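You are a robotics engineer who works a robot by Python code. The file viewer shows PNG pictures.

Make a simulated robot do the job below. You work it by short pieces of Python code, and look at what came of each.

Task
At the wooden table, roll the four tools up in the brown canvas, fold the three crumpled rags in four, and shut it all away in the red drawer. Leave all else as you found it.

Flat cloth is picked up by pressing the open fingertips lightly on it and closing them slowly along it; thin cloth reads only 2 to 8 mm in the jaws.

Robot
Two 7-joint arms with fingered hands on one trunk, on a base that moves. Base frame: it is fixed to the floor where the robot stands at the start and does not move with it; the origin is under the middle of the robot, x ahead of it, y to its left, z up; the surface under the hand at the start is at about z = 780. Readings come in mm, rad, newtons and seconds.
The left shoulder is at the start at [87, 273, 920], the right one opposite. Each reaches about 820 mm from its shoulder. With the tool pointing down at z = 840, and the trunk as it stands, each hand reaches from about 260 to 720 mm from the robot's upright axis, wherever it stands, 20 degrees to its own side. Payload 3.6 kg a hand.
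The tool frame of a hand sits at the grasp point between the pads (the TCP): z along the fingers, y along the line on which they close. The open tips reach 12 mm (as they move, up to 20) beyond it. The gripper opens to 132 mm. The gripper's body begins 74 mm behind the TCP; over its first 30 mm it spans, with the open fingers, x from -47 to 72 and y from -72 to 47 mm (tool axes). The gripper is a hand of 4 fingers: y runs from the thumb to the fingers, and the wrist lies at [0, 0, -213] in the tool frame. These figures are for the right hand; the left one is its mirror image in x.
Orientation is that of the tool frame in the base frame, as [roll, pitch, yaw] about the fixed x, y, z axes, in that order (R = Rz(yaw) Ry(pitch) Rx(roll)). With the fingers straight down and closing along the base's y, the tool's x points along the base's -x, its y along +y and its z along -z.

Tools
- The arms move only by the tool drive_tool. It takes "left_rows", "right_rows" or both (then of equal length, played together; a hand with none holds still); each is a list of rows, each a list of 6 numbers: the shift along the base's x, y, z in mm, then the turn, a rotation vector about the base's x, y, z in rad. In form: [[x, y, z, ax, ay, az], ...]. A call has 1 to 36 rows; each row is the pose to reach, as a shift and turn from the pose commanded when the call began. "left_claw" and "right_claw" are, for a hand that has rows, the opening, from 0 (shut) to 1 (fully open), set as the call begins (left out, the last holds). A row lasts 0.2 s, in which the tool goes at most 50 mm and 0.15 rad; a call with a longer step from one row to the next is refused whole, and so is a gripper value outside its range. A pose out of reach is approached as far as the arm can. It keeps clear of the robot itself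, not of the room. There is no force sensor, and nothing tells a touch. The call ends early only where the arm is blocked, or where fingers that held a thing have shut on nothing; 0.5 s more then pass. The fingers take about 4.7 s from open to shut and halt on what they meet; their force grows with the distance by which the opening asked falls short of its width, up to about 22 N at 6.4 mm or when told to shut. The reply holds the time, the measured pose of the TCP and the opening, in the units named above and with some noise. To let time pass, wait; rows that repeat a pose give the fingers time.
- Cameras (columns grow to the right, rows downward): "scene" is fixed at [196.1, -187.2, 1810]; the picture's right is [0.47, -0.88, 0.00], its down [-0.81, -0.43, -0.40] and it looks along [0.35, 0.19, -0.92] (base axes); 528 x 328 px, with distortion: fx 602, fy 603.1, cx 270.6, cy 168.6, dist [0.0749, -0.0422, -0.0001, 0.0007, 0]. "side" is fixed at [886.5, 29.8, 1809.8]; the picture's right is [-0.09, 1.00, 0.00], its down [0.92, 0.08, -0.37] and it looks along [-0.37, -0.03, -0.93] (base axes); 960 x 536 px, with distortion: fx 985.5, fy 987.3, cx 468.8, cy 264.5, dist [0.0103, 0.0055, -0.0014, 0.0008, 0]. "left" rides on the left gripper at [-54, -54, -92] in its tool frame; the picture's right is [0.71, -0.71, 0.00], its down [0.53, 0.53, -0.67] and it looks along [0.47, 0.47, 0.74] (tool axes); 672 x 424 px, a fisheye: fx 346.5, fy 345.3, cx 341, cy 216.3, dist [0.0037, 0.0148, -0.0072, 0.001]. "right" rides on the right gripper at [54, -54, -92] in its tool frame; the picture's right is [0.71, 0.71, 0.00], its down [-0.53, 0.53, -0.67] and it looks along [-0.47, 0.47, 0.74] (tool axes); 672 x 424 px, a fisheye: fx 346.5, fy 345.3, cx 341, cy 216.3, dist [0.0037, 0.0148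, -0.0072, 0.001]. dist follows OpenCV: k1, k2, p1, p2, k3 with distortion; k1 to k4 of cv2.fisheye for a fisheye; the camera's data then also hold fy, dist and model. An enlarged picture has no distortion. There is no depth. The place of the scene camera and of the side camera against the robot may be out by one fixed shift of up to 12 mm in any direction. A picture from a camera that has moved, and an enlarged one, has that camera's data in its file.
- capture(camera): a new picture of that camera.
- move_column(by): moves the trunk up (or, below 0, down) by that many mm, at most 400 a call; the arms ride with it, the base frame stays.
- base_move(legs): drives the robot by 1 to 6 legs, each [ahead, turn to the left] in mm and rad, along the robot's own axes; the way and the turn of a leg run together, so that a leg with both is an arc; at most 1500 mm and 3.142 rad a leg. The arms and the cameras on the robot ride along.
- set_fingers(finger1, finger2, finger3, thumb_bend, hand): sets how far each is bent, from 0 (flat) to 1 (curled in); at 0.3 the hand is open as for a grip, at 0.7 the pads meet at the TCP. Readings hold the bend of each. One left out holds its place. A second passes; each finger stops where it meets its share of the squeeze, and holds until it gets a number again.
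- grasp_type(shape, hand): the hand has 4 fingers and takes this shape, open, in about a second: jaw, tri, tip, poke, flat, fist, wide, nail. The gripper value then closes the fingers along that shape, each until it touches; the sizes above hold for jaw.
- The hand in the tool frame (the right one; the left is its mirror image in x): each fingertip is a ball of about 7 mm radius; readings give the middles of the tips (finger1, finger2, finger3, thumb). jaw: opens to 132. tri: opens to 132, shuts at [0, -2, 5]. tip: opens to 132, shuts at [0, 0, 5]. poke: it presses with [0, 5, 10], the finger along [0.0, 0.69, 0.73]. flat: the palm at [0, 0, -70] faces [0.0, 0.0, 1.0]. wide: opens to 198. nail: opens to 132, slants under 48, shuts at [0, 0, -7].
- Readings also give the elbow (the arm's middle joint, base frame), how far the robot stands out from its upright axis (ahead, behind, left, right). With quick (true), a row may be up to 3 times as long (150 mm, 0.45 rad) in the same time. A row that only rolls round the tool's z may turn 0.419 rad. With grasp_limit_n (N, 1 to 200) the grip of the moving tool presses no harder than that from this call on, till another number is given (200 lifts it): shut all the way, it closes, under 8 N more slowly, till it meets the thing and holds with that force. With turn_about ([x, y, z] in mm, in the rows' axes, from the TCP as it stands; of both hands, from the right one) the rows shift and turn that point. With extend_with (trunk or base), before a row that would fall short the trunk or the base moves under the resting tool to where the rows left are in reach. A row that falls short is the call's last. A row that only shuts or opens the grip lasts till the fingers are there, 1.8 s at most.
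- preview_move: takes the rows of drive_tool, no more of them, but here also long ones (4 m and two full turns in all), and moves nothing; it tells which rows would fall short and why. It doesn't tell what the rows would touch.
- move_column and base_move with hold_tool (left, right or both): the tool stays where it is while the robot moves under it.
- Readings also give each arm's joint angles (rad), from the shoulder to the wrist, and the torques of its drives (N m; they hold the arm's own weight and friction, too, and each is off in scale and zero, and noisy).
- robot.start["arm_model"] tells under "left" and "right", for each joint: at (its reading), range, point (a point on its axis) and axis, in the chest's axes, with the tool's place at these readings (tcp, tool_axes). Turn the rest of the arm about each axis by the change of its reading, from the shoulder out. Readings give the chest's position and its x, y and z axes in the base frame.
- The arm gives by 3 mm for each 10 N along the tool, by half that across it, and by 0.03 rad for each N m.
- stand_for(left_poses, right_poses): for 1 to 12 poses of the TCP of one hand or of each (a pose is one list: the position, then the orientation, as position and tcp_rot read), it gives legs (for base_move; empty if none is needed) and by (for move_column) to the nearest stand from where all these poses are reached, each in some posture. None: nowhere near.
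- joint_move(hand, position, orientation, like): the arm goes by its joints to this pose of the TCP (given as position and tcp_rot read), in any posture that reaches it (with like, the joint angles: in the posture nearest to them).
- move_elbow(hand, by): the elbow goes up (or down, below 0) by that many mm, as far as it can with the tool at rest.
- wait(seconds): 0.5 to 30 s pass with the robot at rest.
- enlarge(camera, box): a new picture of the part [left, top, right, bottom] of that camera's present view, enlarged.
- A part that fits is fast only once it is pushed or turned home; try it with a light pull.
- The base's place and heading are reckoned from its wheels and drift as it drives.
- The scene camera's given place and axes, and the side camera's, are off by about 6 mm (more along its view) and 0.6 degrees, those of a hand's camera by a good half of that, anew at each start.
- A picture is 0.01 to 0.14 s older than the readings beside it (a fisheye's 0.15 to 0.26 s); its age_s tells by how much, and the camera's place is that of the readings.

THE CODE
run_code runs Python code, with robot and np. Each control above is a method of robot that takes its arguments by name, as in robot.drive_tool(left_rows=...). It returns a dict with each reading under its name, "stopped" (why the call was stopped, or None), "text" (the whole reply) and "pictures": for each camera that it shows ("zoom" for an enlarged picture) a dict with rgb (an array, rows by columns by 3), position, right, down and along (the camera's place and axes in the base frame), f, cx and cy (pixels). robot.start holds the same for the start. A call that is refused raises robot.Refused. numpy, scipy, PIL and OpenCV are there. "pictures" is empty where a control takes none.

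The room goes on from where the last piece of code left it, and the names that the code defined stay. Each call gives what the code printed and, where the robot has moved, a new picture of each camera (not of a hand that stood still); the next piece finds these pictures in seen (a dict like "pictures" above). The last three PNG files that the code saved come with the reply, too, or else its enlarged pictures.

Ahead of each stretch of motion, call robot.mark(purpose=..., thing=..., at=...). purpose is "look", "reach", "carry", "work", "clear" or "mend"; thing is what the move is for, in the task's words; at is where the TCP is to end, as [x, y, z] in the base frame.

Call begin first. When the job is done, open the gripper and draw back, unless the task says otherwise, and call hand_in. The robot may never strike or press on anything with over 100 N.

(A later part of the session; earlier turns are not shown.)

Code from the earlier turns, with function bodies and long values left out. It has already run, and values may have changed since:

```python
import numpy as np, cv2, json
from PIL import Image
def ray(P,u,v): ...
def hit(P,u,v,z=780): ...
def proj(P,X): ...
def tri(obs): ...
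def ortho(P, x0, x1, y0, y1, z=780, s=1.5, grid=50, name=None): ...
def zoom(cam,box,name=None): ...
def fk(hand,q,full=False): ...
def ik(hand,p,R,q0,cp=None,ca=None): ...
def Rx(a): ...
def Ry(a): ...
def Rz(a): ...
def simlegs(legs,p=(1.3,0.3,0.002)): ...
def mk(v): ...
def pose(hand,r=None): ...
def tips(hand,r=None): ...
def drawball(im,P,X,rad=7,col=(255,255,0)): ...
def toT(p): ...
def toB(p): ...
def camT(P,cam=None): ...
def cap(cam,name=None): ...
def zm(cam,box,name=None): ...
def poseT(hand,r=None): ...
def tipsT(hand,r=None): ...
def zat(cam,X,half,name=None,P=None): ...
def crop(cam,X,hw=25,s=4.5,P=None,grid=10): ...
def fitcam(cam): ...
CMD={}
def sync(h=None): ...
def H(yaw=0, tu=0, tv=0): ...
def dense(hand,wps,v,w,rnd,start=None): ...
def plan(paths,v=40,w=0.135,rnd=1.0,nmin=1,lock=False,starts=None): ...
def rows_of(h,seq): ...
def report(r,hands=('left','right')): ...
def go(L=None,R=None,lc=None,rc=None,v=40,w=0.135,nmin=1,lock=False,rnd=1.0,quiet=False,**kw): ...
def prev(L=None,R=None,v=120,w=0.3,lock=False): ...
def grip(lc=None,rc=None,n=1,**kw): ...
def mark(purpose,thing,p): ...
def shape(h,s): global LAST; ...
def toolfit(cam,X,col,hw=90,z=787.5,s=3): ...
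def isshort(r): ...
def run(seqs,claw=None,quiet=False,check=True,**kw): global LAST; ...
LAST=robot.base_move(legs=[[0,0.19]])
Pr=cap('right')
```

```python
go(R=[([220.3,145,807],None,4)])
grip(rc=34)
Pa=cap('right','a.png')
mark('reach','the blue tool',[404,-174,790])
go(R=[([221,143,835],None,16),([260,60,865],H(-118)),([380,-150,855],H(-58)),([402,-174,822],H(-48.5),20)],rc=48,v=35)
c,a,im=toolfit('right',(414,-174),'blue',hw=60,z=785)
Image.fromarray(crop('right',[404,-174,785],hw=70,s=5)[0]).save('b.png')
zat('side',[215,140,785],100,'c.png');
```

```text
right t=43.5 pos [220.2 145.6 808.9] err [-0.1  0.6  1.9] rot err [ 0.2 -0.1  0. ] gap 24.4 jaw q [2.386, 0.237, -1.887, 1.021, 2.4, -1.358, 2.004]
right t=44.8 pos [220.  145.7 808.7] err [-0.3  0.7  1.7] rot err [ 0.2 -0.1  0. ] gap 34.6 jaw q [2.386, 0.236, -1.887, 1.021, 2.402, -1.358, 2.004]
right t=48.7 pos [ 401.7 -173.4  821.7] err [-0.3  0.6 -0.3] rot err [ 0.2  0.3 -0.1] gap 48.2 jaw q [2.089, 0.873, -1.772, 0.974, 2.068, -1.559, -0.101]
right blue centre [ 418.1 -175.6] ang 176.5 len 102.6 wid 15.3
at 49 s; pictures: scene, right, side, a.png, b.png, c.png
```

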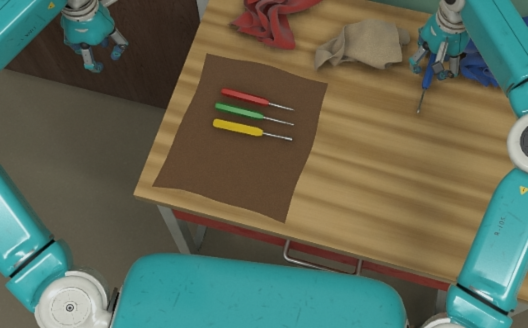

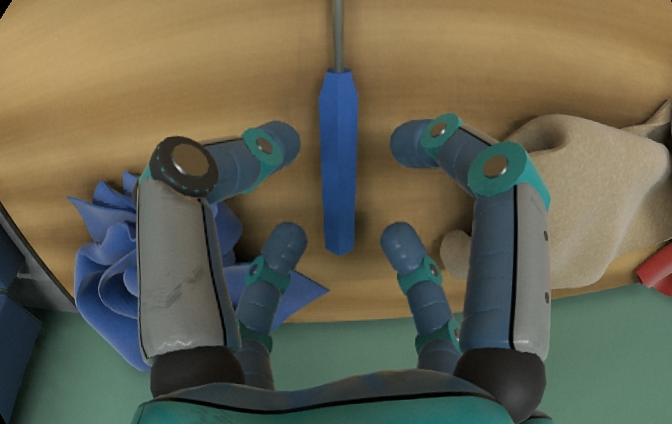

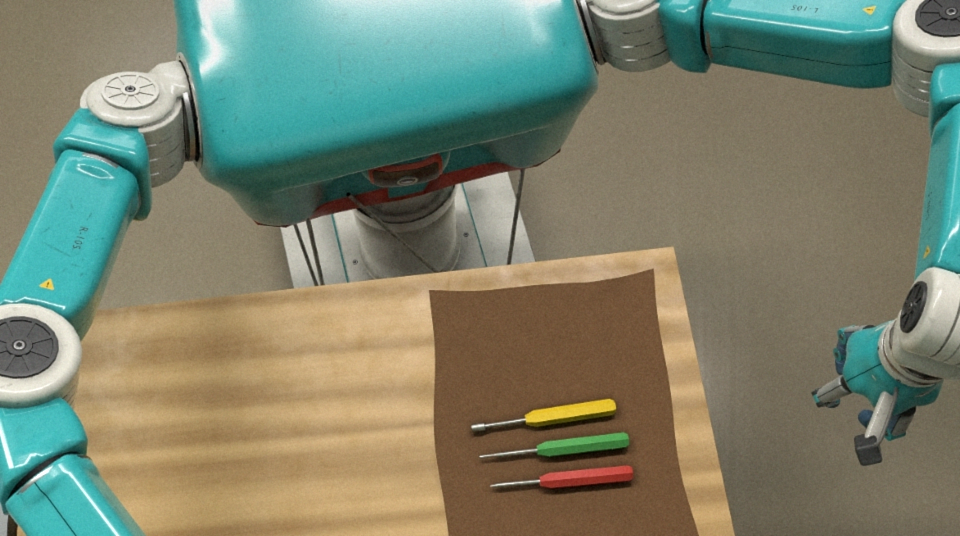

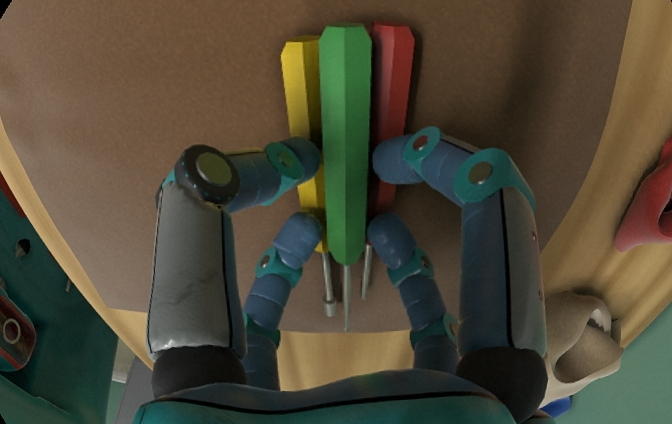

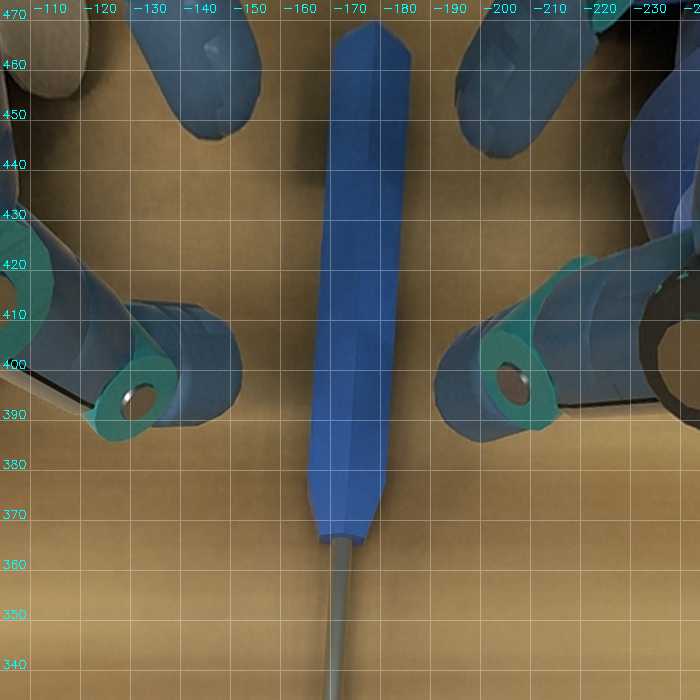

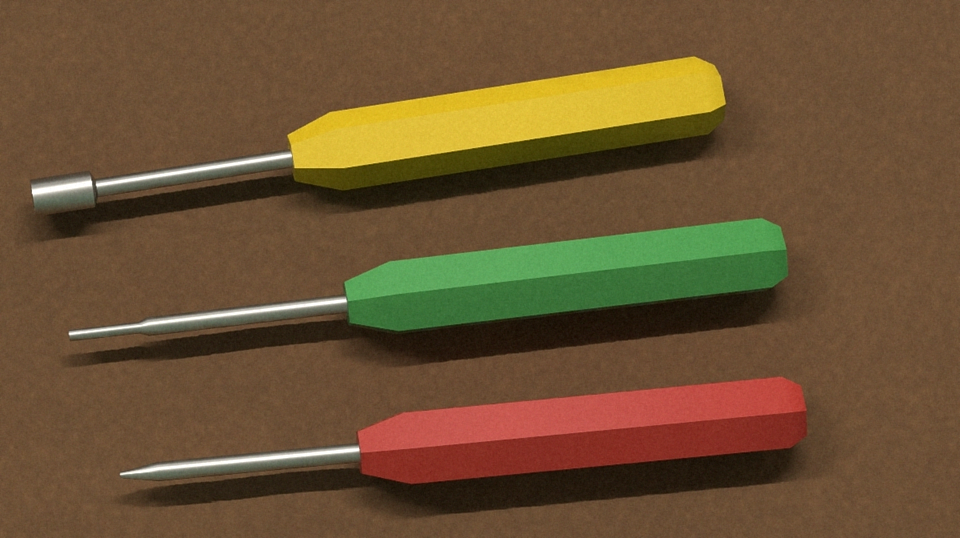

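```python
for col,X in(('red',(250,155)),('green',(220,155)),('yellow',(187,150))):toolfit('side',X,col,hw=60,z=786)
go(R=[([405,-176.3,805],None,10),([405,-176.3,790.5],None,8)])
grip(rc=0,grasp_limit_n=12)
mark('carry','the blue tool onto the brown canvas',[203,143,808])
go(R=[([404,-175,818],None,12),([350,-110,862],H(-25)),([230,100,855],H(38)),([205,143,822],H(46),18)],v=35)
print(LAST['right_fingertips'])
Image.fromarray(crop('right',[210,125,786],hw=60,s=6)[0]).save('b.png')
zat('side',[215,140,785],100,'c.png');
```

```text
side red centre [251.3 155.4] ang 88.8 len 95.3 wid 15.4
side green centre [218.4 157. ] ang 90.2 len 95.4 wid 15.2
side yellow centre [185.6 148.4] ang 92.7 len 97.9 wid 22.3
right t=49.9 pos [ 404.4 -176.8  792.4] err [-0.6 -0.5  1.9] rot err [ 0.1  0.1 -0.2] gap 48.4 jaw q [2.039, 0.88, -1.766, 1.009, 2.042, -1.503, -0.087]
right t=51.7 pos [ 404.4 -176.8  791.9] err [-0.6 -0.5  1.4] rot err [-0.   0.3 -0.2] gap 23.2 jaw q [2.039, 0.878, -1.766, 1.005, 2.042, -1.504, -0.089]
right t=55.6 pos [204.3 143.2 821.8] err [-0.7  0.2 -0.2] rot err [-0.1  0.3 -0. ] gap 23.2 jaw q [2.211, 0.284, -1.487, 1.082, 2.023, -1.557, -0.981]
[[16.3, -0.2, 5.1], [0.2, 16.0, 4.5], [-19.3, 0.1, 4.6], [-0.1, -18.3, 4.8]]
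at 56 s; pictures: scene, right, side, b.png, c.png
```

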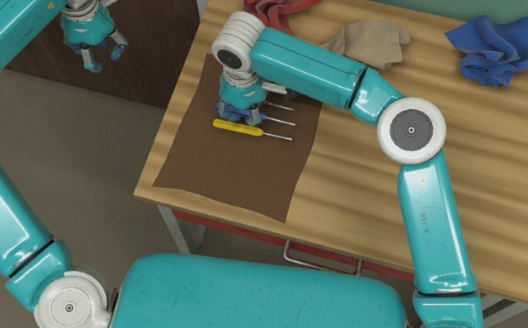

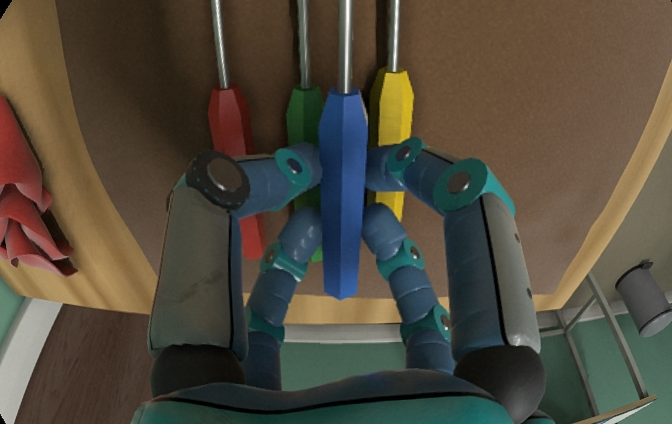

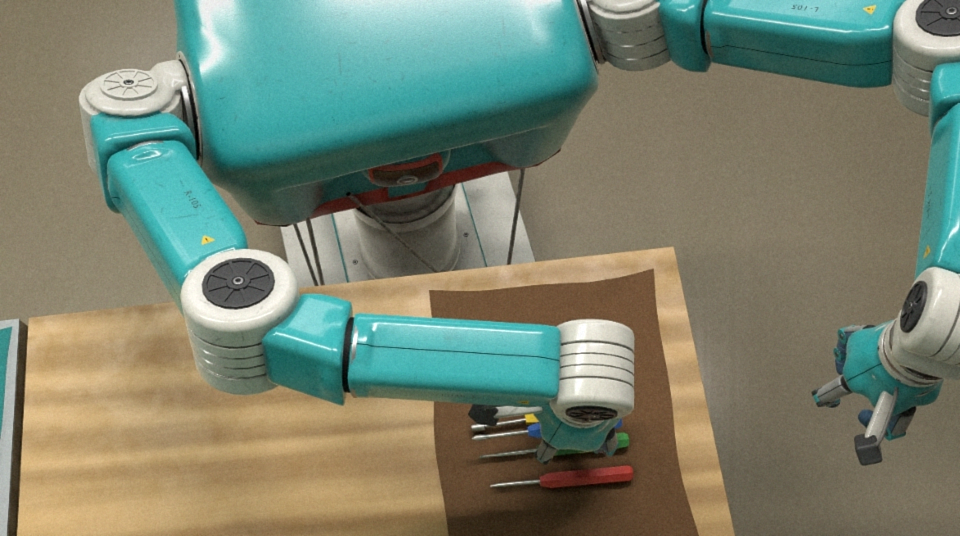

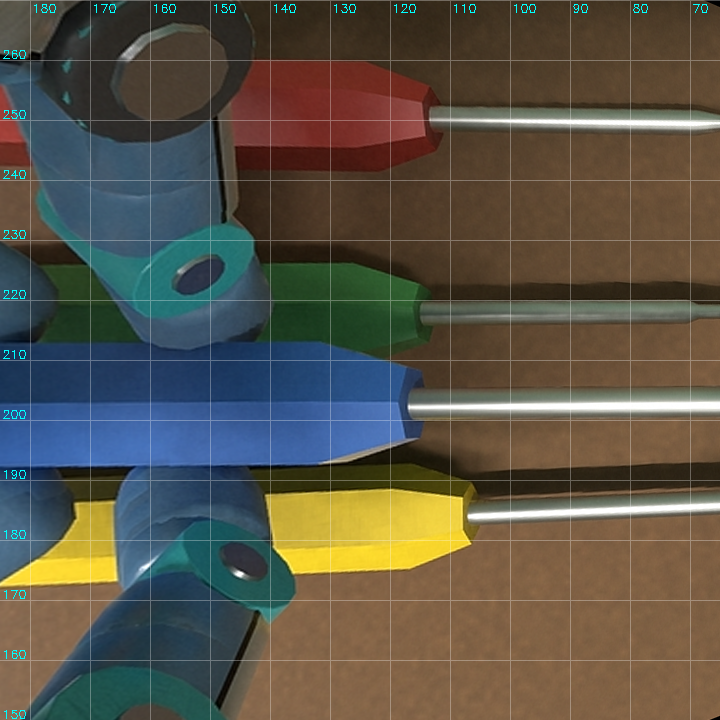

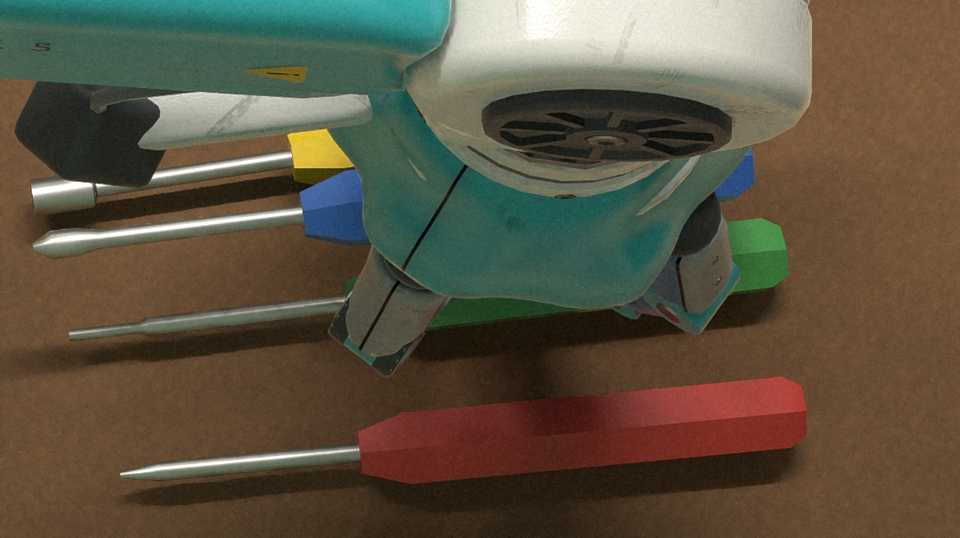

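```python
go(R=[([202.5,146,807],None,6)])
grip(rc=33)
Pa=cap('right','a.png')
mark('reach','the far corners of the brown canvas',[318,40,850])
go(R=[([204,143,835],None,16),([260,85,862],H(25)),([312,40,858],H(0))],L=[([290,290,875],H(0)),([312,235,858],H(0))],rc=46,lc=46,v=25,nmin=9)
shape('left','tip');shape('right','tip')
print(LAST['text'])
zat('side',[215,140,785],130,'c.png');
```

```text
right t=56.7 pos [202.2 146.2 808.6] err [-0.3  0.2  1.6] rot err [-0.1  0.2 -0.1] gap 23.2 jaw q [2.192, 0.276, -1.491, 1.1, 2.005, -1.532, -0.963]
right t=58.0 pos [202.2 146.4 808.4] err [-0.3  0.4  1.4] rot err [-0.1  0.2 -0.1] gap 35.4 jaw q [2.19, 0.276, -1.491, 1.1, 2.005, -1.532, -0.963]
left t=61.1 pos [311.9 236.2 857.6] err [-0.1  1.2 -0.4] rot err [-0.   0.2  0.1] gap 45.6 jaw q [2.091, 0.717, -1.496, 1.005, -1.204, 1.696, -0.984]
right t=61.1 pos [312.2  39.8 858.5] err [ 0.2 -0.2  0.5] rot err [0.1 0.  0.2] gap 44.4 jaw q [2.208, 0.485, -1.6, 0.932, 2.073, -1.627, -0.538]
left tip [0.13, 0.31, 0.11, 0.31] [[-88.9, -0.2, -2.4], [0.5, 71.0, 6.1], [92.3, 0.0, -5.0], [0.4, -71.3, 7.0]]
right tip [0.11, 0.31, 0.09, 0.32] [[91.9, -0.5, -6.2], [-0.1, 71.1, 5.3], [-92.8, 0.2, -7.3], [-0.6, -71.5, 5.5]]
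time_s: 62.9
left_position: [750.4, 222.3, 857.6]
left_tcp_rot: [-3.141, -0.004, -2.934]
left_finger_gap: 132.0
left_shape: tip
left_bend: [0.09, 0.3, 0.05, 0.3]
left_fingertips: [[-92.7, -0.1, -5.6], [-0.5, 71.5, 5.8], [95.8, -0.3, -9.1], [-0.2, -73.0, 5.2]]
left_joint angles: [2.091, 0.716, -1.496, 1.005, -1.204, 1.698, -0.986]
left_joint torques: [15.72, 4.24, 5.06, -2.0, 0.05, -0.1, -0.01]
left_elbow: [474.9, 302.0, 1027.3]
right_position: [790.9, 30.2, 858.4]
right_tcp_rot: [3.14, 0.0, -2.932]
right_finger_gap: 126.0
right_shape: tip
right_bend: [0.11, 0.31, 0.09, 0.32]
right_fingertips: [[91.9, -0.5, -6.2], [-0.1, 71.1, 5.3], [-92.8, 0.2, -7.3], [-0.6, -71.5, 5.5]]
right_joint angles: [2.206, 0.485, -1.6, 0.932, 2.073, -1.627, -0.538]
right_joint torques: [16.53, 6.58, 2.97, -2.56, 0.05, 0.05, 0.14]
right_elbow: [672.9, -233.9, 1041.9]
trunk travel left (down, up): [-172.0, 504.0]
robot x, y, heading: [236.1, -136.2, 0.359]
stands out: [710.0, 260.0, 400.0, 340.0]
chest position: [280.4, -118.2, 894.0]
chest axes: [[0.9128, 0.3424, -0.2226], [-0.3512, 0.9363, 0.0], [0.2084, 0.0782, 0.9749]]
at 63 s; pictures: scene, right, left, side, a.png, c.png
```

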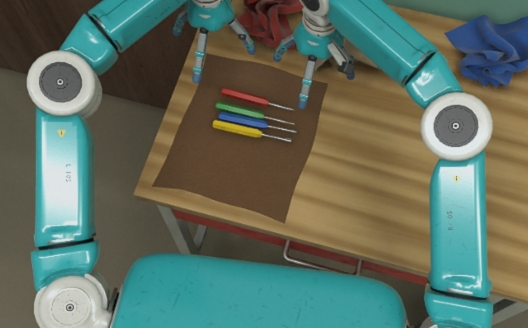

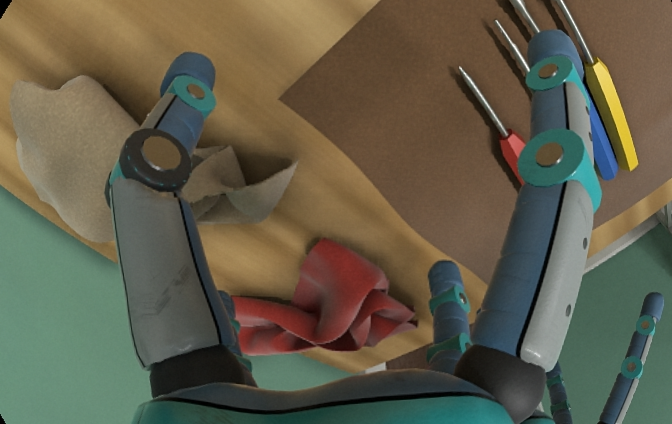

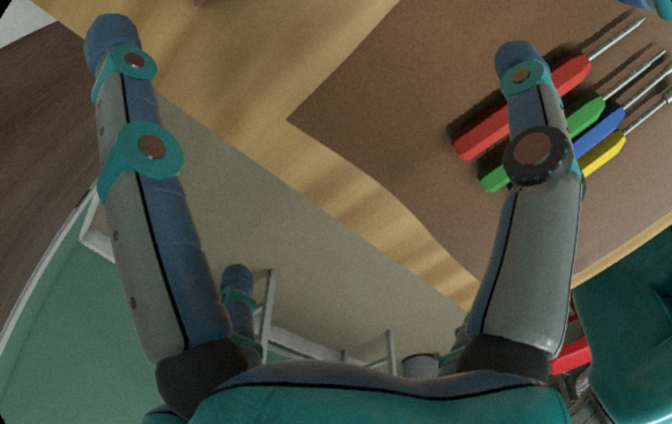

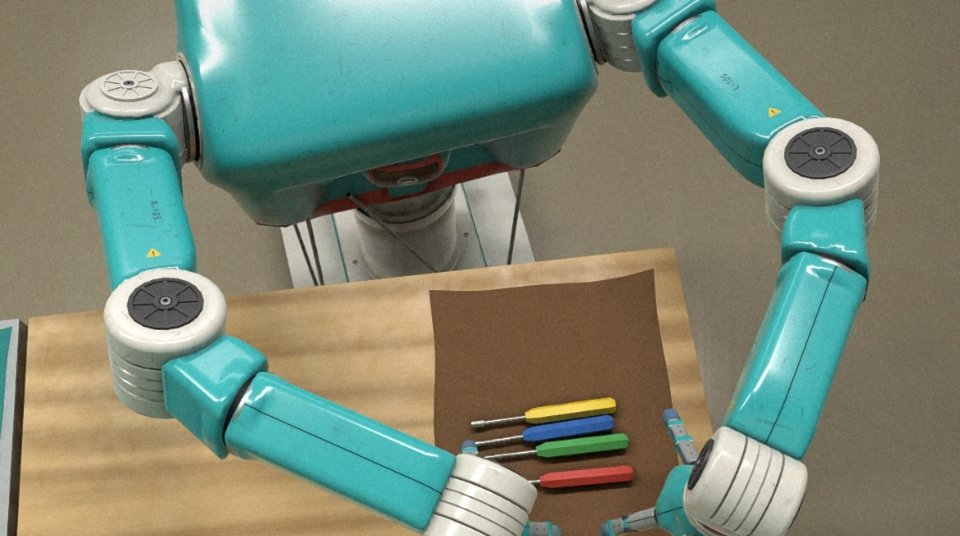

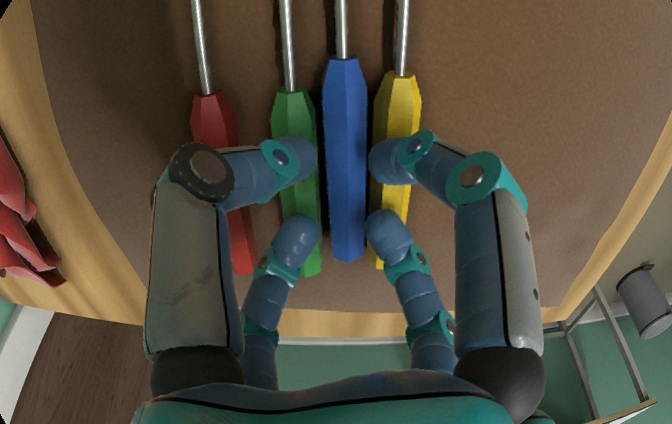

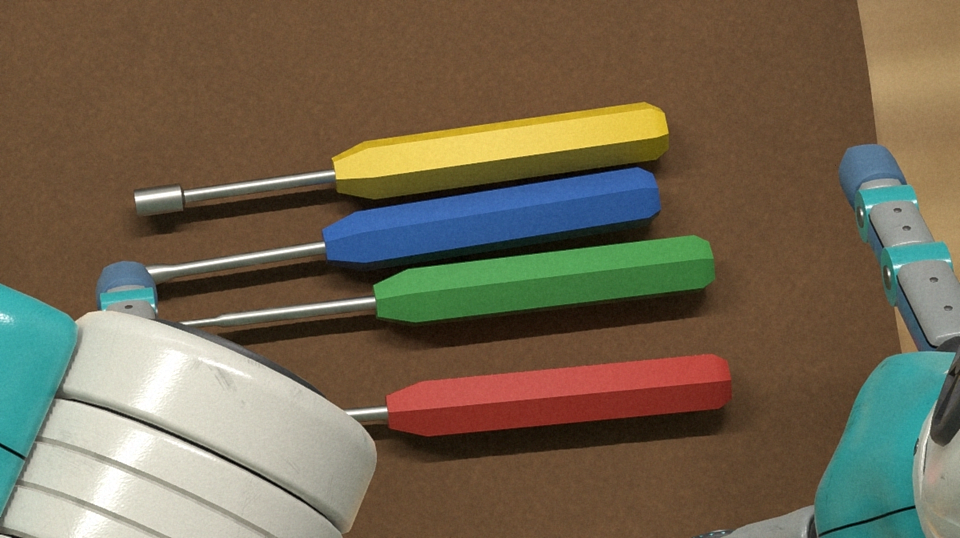

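```python
PLh=cap('left');PRh=cap('right')
a=crop('left',[320,240,779],hw=90,s=3.3,P=PLh,grid=20)[0];b=crop('right',[320,40,779],hw=90,s=3.3,P=PRh,grid=20)[0]
Image.fromarray(np.hstack([a,b])).save('a.png')
a=crop('left',[330,260,779],hw=25,s=8,P=PLh);b=crop('right',[330,10,779],hw=25,s=8,P=PRh)
ZL1,ZR1=a[1],b[1]
Image.fromarray(np.hstack([a[0],b[0]])).save('b.png')
```

```text
at 63 s; pictures: a.png, b.png
```

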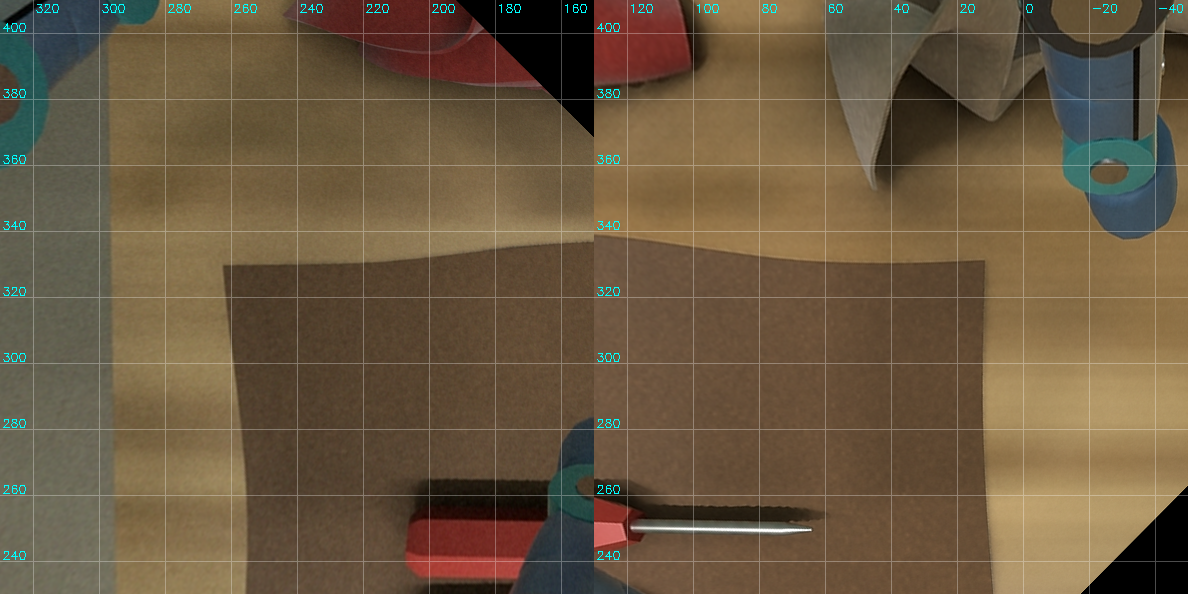

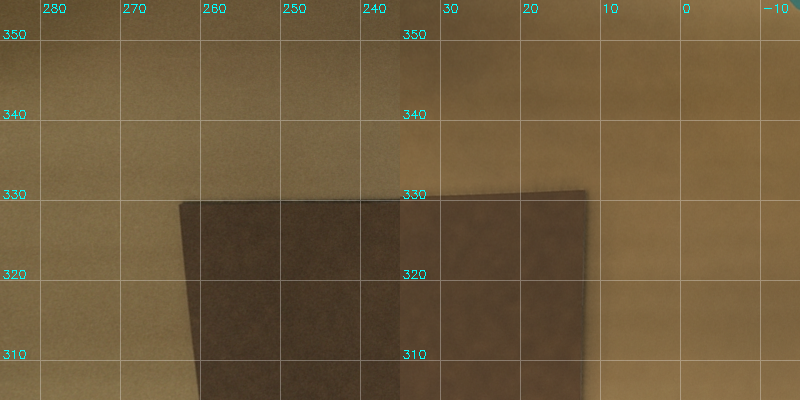

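```python
mark('reach','the far corners of the brown canvas',[321,41,790])
go(L=[([321,234,805],H(0),5),([321,234,791],None,3.5)],R=[([322,40,805],H(0),5),([322,40,791],None,3.5)],lc=34,rc=34)
for h in('left','right'):print(LAST[h+'_fingertips'],LAST[h+'_joint torques'])
zm('left',[200,60,500,330],'a.png');zm('right',[200,60,500,330],'b.png');
```

```text
left t=66.4 pos [320.3 235.2 790.7] err [-0.7  1.2 -0.3] rot err [-0.   0.2  0. ] gap 32.8 tip q [2.005, 0.705, -1.55, 1.059, -1.227, 1.566, -0.969]
right t=66.4 pos [322.   39.7 792.3] err [ 0.  -0.3  1.3] rot err [ 0.  -0.  -0.2] gap 34.8 tip q [2.117, 0.476, -1.646, 0.988, 2.037, -1.506, -0.515]
[[-93.7, 0.8, -6.0], [-0.2, 22.9, 4.5], [95.8, -0.3, -9.1], [0.2, -23.7, 6.5]] [15.55, 5.01, 5.05, -1.56, 0.03, -0.15, 0.03]
[[93.4, 0.0, -6.0], [0.1, 23.1, 4.7], [-96.0, -0.5, -9.7], [-0.5, -22.7, 5.0]] [15.48, 5.28, 2.48, -2.0, -0.02, 0.12, 0.15]
at 66 s; pictures: scene, right, left, side, a.png, b.png
```

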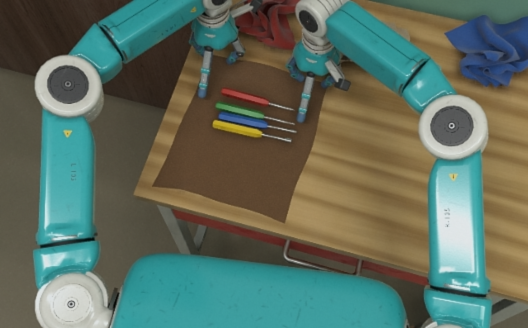

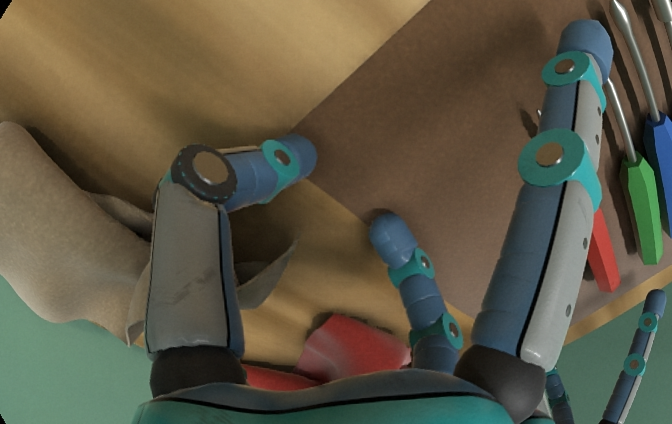

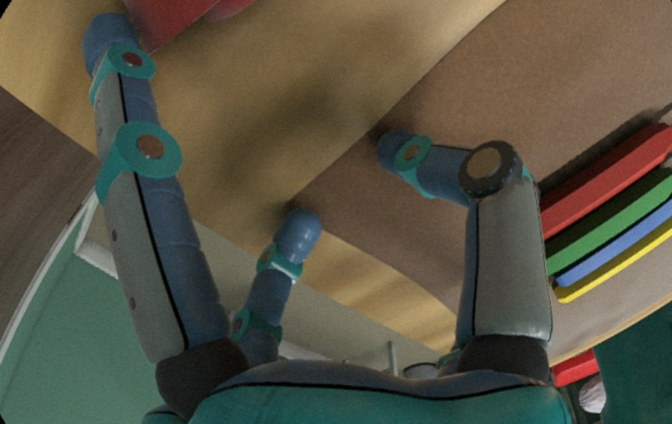

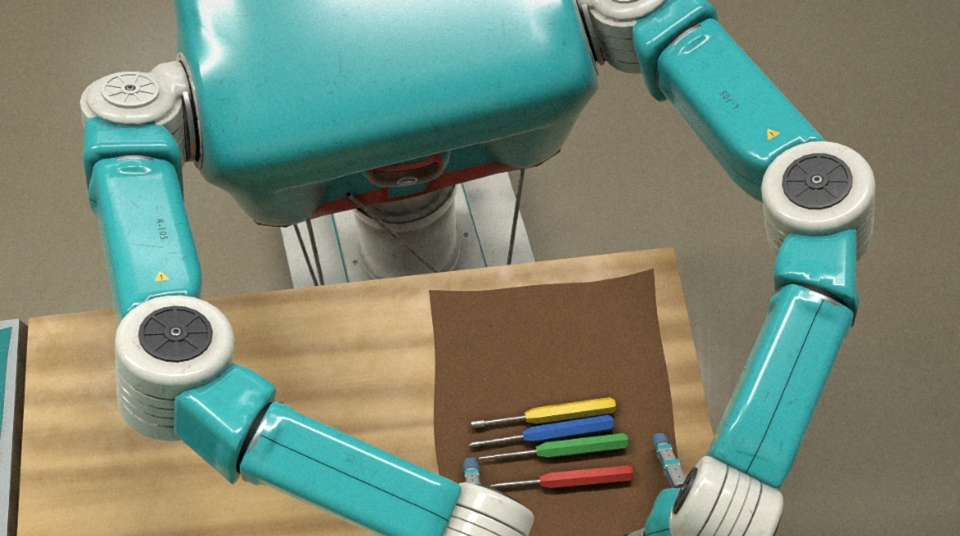

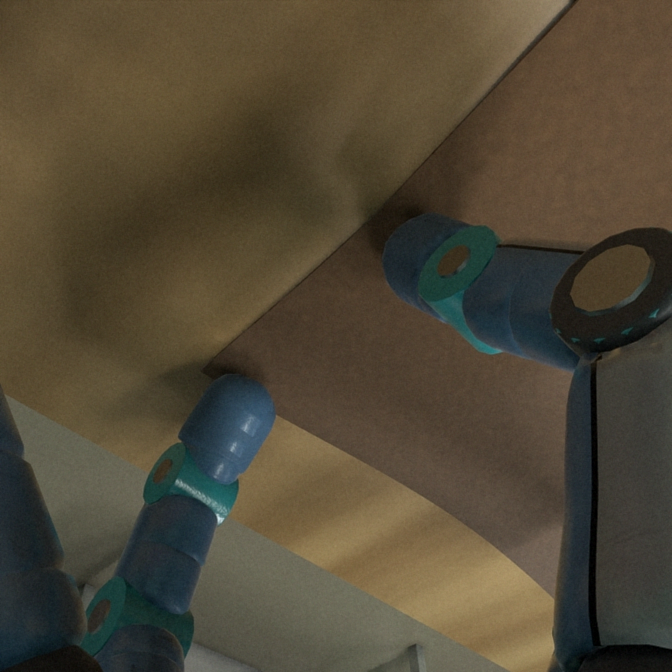

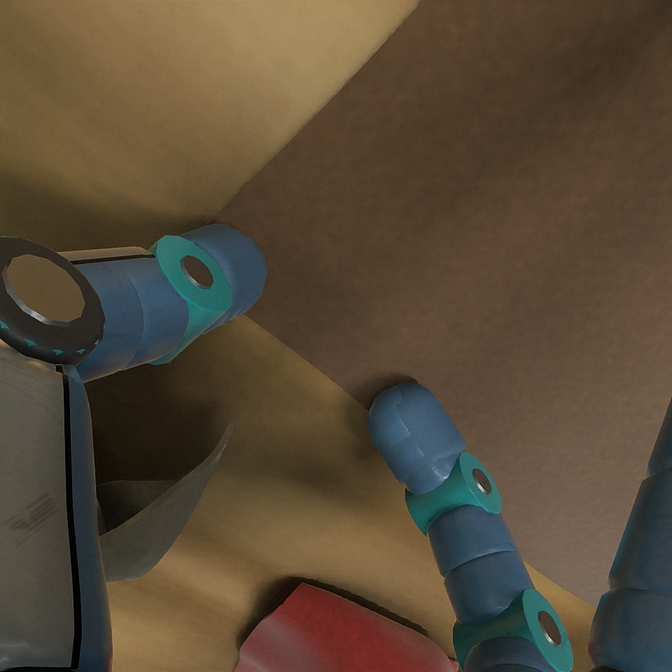

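```python
go(L=[([321,232,788],None)],R=[([321.5,41,790],None)])
for h in('left','right'):print(LAST[h+'_fingertips'],LAST[h+'_joint torques'])
zm('left',[200,60,500,330],'a.png');
```

```text
left t=67.1 pos [320.3 233.1 789.9] err [-0.7  1.1  1.9] rot err [-0.1  0.1  0.1] gap 33.4 tip q [2.004, 0.702, -1.548, 1.059, -1.229, 1.562, -0.965]
right t=67.1 pos [321.6  40.2 792.4] err [ 0.1 -0.8  2.4] rot err [-0.1 -0.1 -0.3] gap 34.6 tip q [2.117, 0.475, -1.646, 0.986, 2.035, -1.506, -0.515]
[[-92.2, 0.2, -6.9], [-0.2, 22.9, 4.5], [95.8, -0.3, -9.1], [0.4, -23.0, 5.1]] [14.41, 3.29, 4.19, -1.39, 0.1, -0.19, 0.01]
[[93.4, 0.0, -6.0], [0.1, 23.1, 4.7], [-96.0, -0.5, -9.7], [-0.5, -22.7, 5.0]] [14.32, 3.97, 2.49, -0.85, 0.27, 0.23, 0.22]
at 67 s; pictures: scene, side, a.png
```

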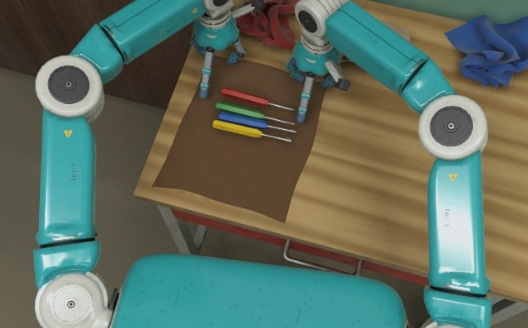

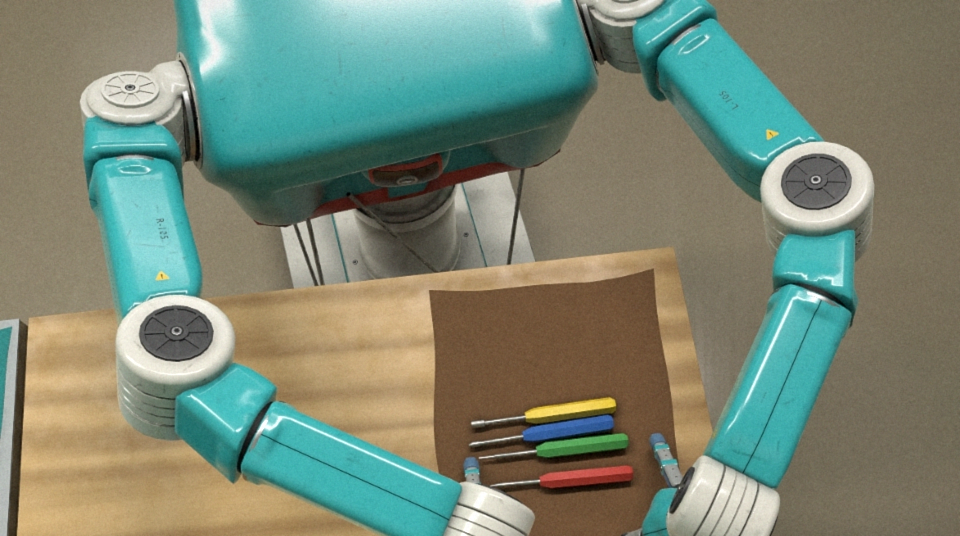

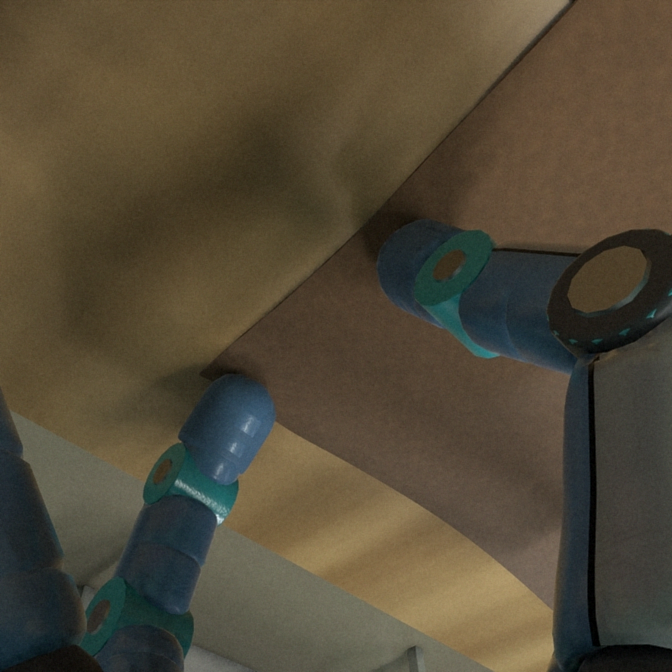

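```python
mark('work','the far edge of the brown canvas',[321,53,790])
go(L=[([321,221,788],None,2),([321,221,788],None,2,2)],R=[([321.5,52,790.3],None,2),([321.5,52,790.3],None,2,2)],lc=0,rc=0,grasp_limit_n=20,rnd=0)
for h in('left','right'):print(LAST[h+'_fingertips'],LAST[h+'_joint torques'])
zm('left',[200,60,500,330],'a.png');zm('right',[200,60,500,330],'b.png');
```

```text
left t=69.2 pos [320.3 220.7 790. ] err [-0.7 -0.3  2. ] rot err [-0.2  0.1 -0. ] gap 1.2 tip q [2.009, 0.677, -1.545, 1.051, -1.227, 1.562, -0.948]
right t=69.2 pos [320.7  53.4 793.2] err [-0.8  1.4  2.9] rot err [ 0.3 -0.1 -0.2] gap 0.0 tip q [2.117, 0.433, -1.635, 0.934, 2.035, -1.515, -0.522]
[[-89.1, 0.3, -2.9], [0.5, 3.9, 3.8], [90.6, -0.3, -4.5], [-0.3, -7.1, 4.7]] [13.58, 4.25, 3.63, -1.86, -0.25, 0.03, 0.02]
[[91.8, -0.5, -5.2], [0.7, 7.9, 6.2], [-94.7, -0.4, -8.4], [0.3, -3.8, 5.9]] [13.45, 5.7, 1.18, -1.8, -0.24, -0.24, 0.13]
at 70 s; pictures: scene, right, left, side, a.png, b.png
```

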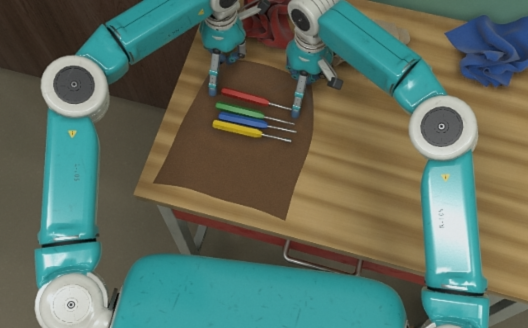

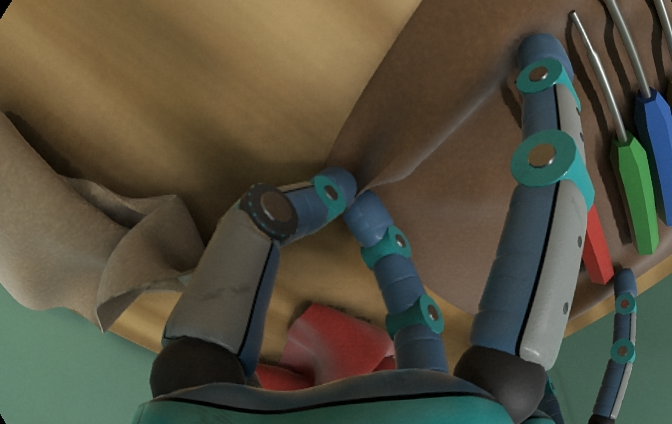

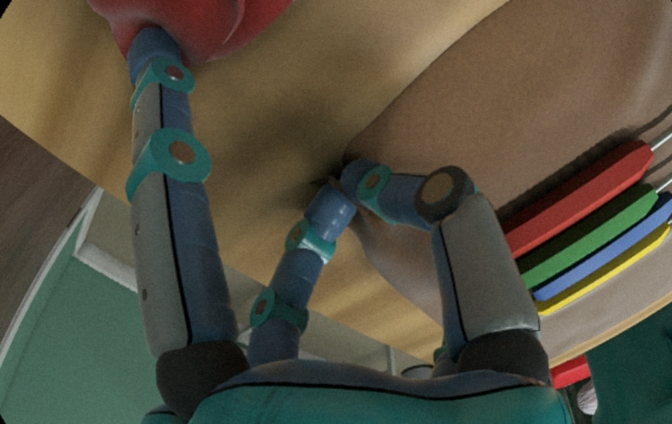

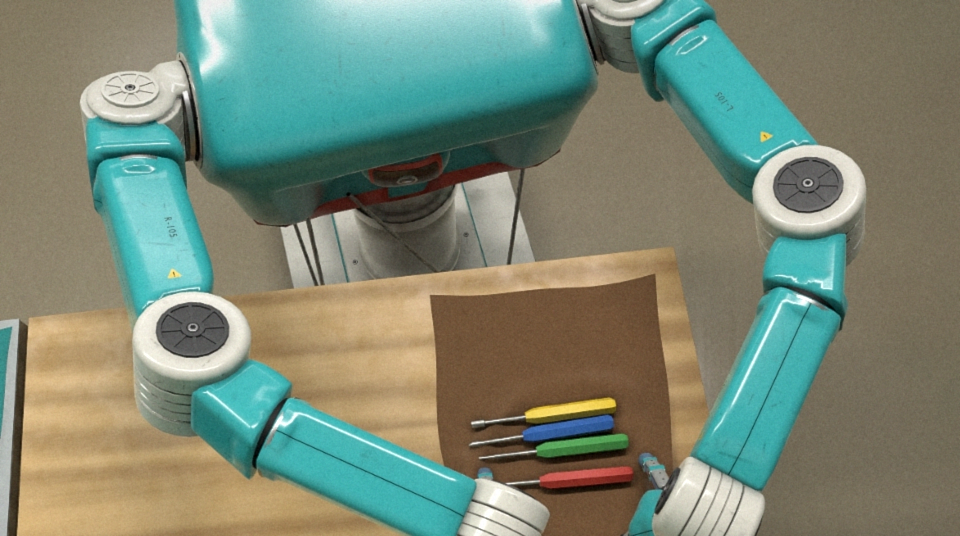

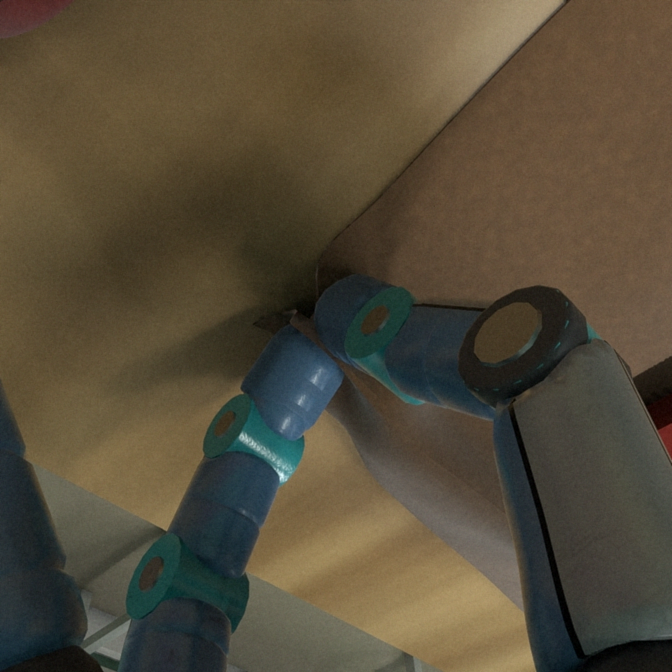

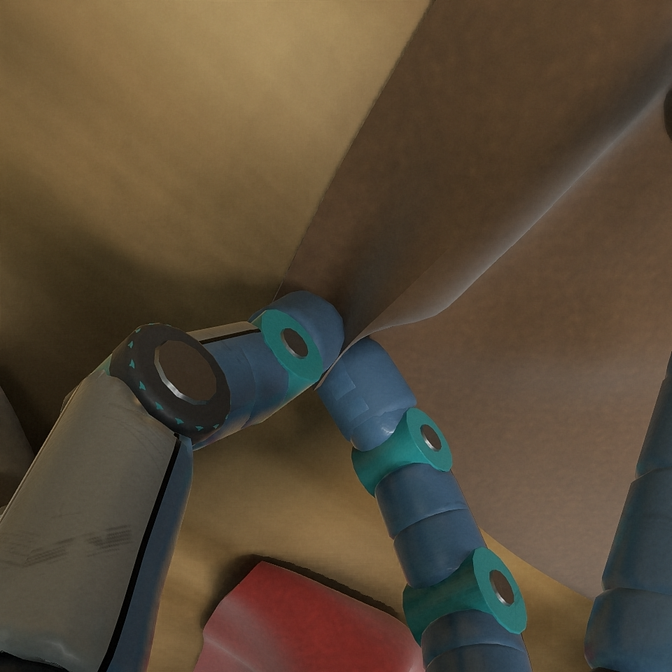

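```python
mark('work','the far edge of the brown canvas, over the tools',[280,53,842])
go(L=[([317,221,806],None,8),([303,221,828],None,12),([280,221,842],None,12)],R=[([317,53,808],None,8),([303,53,830],None,12),([280,53,844],None,12)])
for h in('left','right'):print(LAST[h+'_fingertips'])
zm('left',[200,60,500,330],'a.png');zm('right',[200,60,500,330],'b.png');
```

```text
left t=72.6 pos [279.2 221.8 841.3] err [-0.8  0.8 -0.7] rot err [-0.1  0.2  0.1] gap 1.2 tip q [2.087, 0.803, -1.506, 1.26, -1.183, 1.625, -0.833]
right t=72.6 pos [279.6  52.9 843.5] err [-0.4 -0.1 -0.5] rot err [ 0.1  0.1 -0.2] gap 0.0 tip q [2.217, 0.517, -1.602, 1.115, 2.086, -1.557, -0.396]
[[-81.2, -0.4, 2.0], [0.5, 3.9, 3.8], [75.7, 0.7, 4.4], [-0.3, -7.1, 4.7]]
[[75.0, 0.0, 3.7], [0.7, 7.9, 6.2], [-75.7, -0.7, 4.1], [0.3, -3.8, 5.9]]
at 73 s; pictures: scene, right, left, side, a.png, b.png
```

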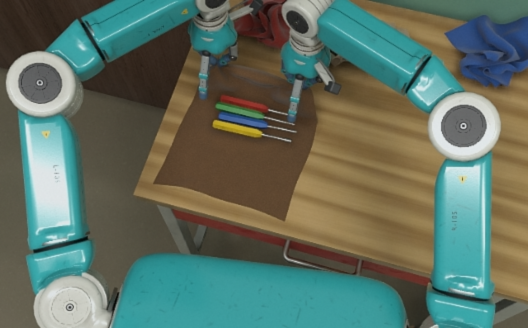

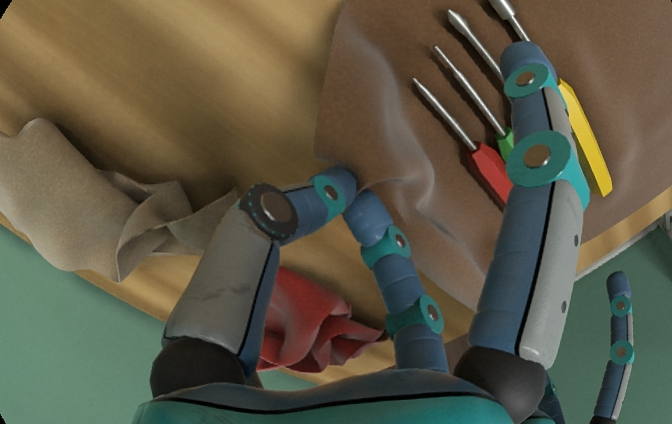

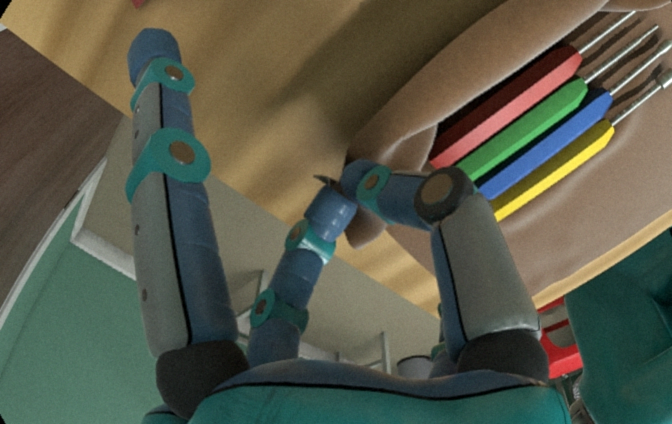

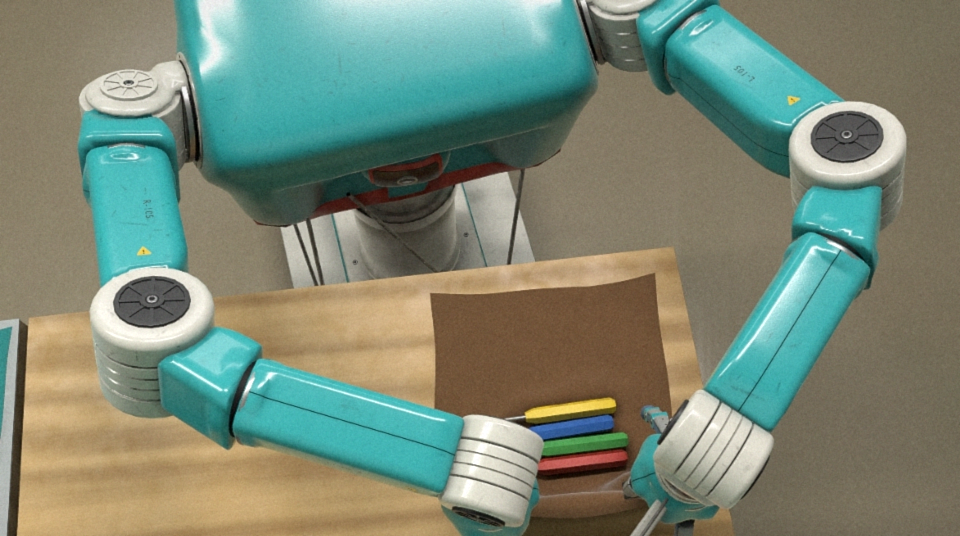

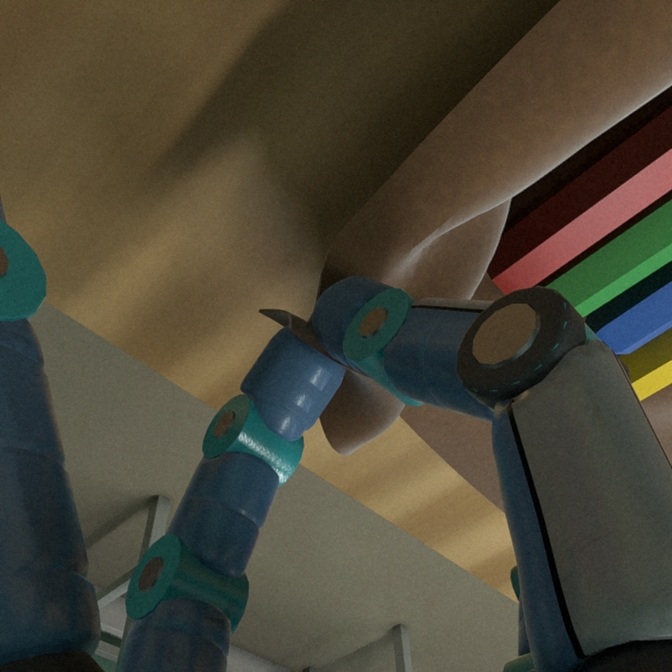

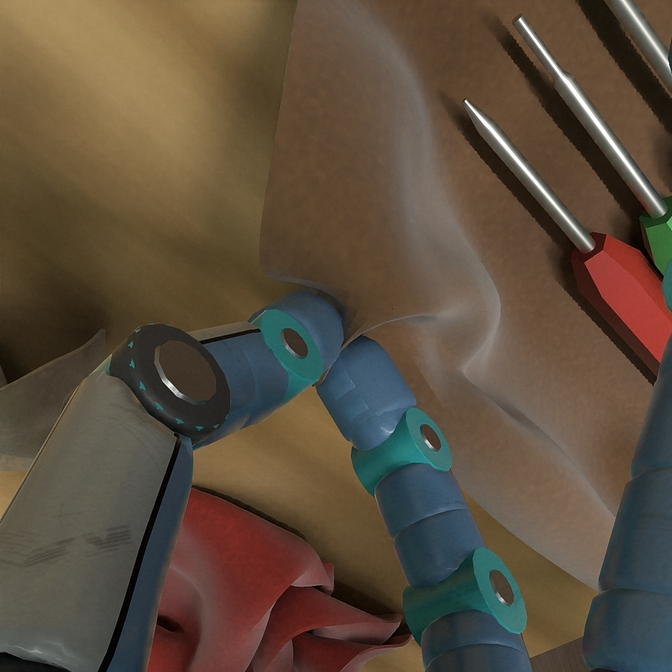

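```python
mark('work','the far edge of the brown canvas, over the tools',[175,53,824])
go(L=[([245,222,853],H(0,8)),([208,223,846],H(0,15)),([176,223,824],H(0,18))],R=[([245,52,855],H(0,8)),([208,51,848],H(0,15)),([176,51,826],H(0,18))],v=14)
for h in('left','right'):print(LAST[h+'_fingertips'])
zm('left',[250,0,672,330],'a.png');zm('right',[250,0,672,330],'b.png');zat('side',[190,140,785],170,'c.png');
```

```text
left t=74.9 pos [175.7 223.6 823.7] err [-0.3  0.6 -0.3] rot err [-0.1  0.3 -0.1] gap 1.2 tip q [2.136, 1.162, -1.511, 2.096, -1.431, 1.337, -0.337]
right t=74.9 pos [175.7  50.9 826. ] err [-0.3 -0.1 -0. ] rot err [ 0.2  0.4 -0.1] gap 0.0 tip q [2.41, 0.628, -1.672, 1.817, 1.868, -1.288, 0.192]
[[-81.2, -0.4, 2.0], [0.5, 3.9, 3.8], [75.7, 0.7, 4.4], [-0.3, -7.1, 4.7]]
[[75.0, 0.0, 3.7], [0.7, 7.9, 6.2], [-75.7, -0.7, 4.1], [0.3, -3.8, 5.9]]
at 75 s; pictures: scene, right, left, side, a.png, b.png, c.png
```

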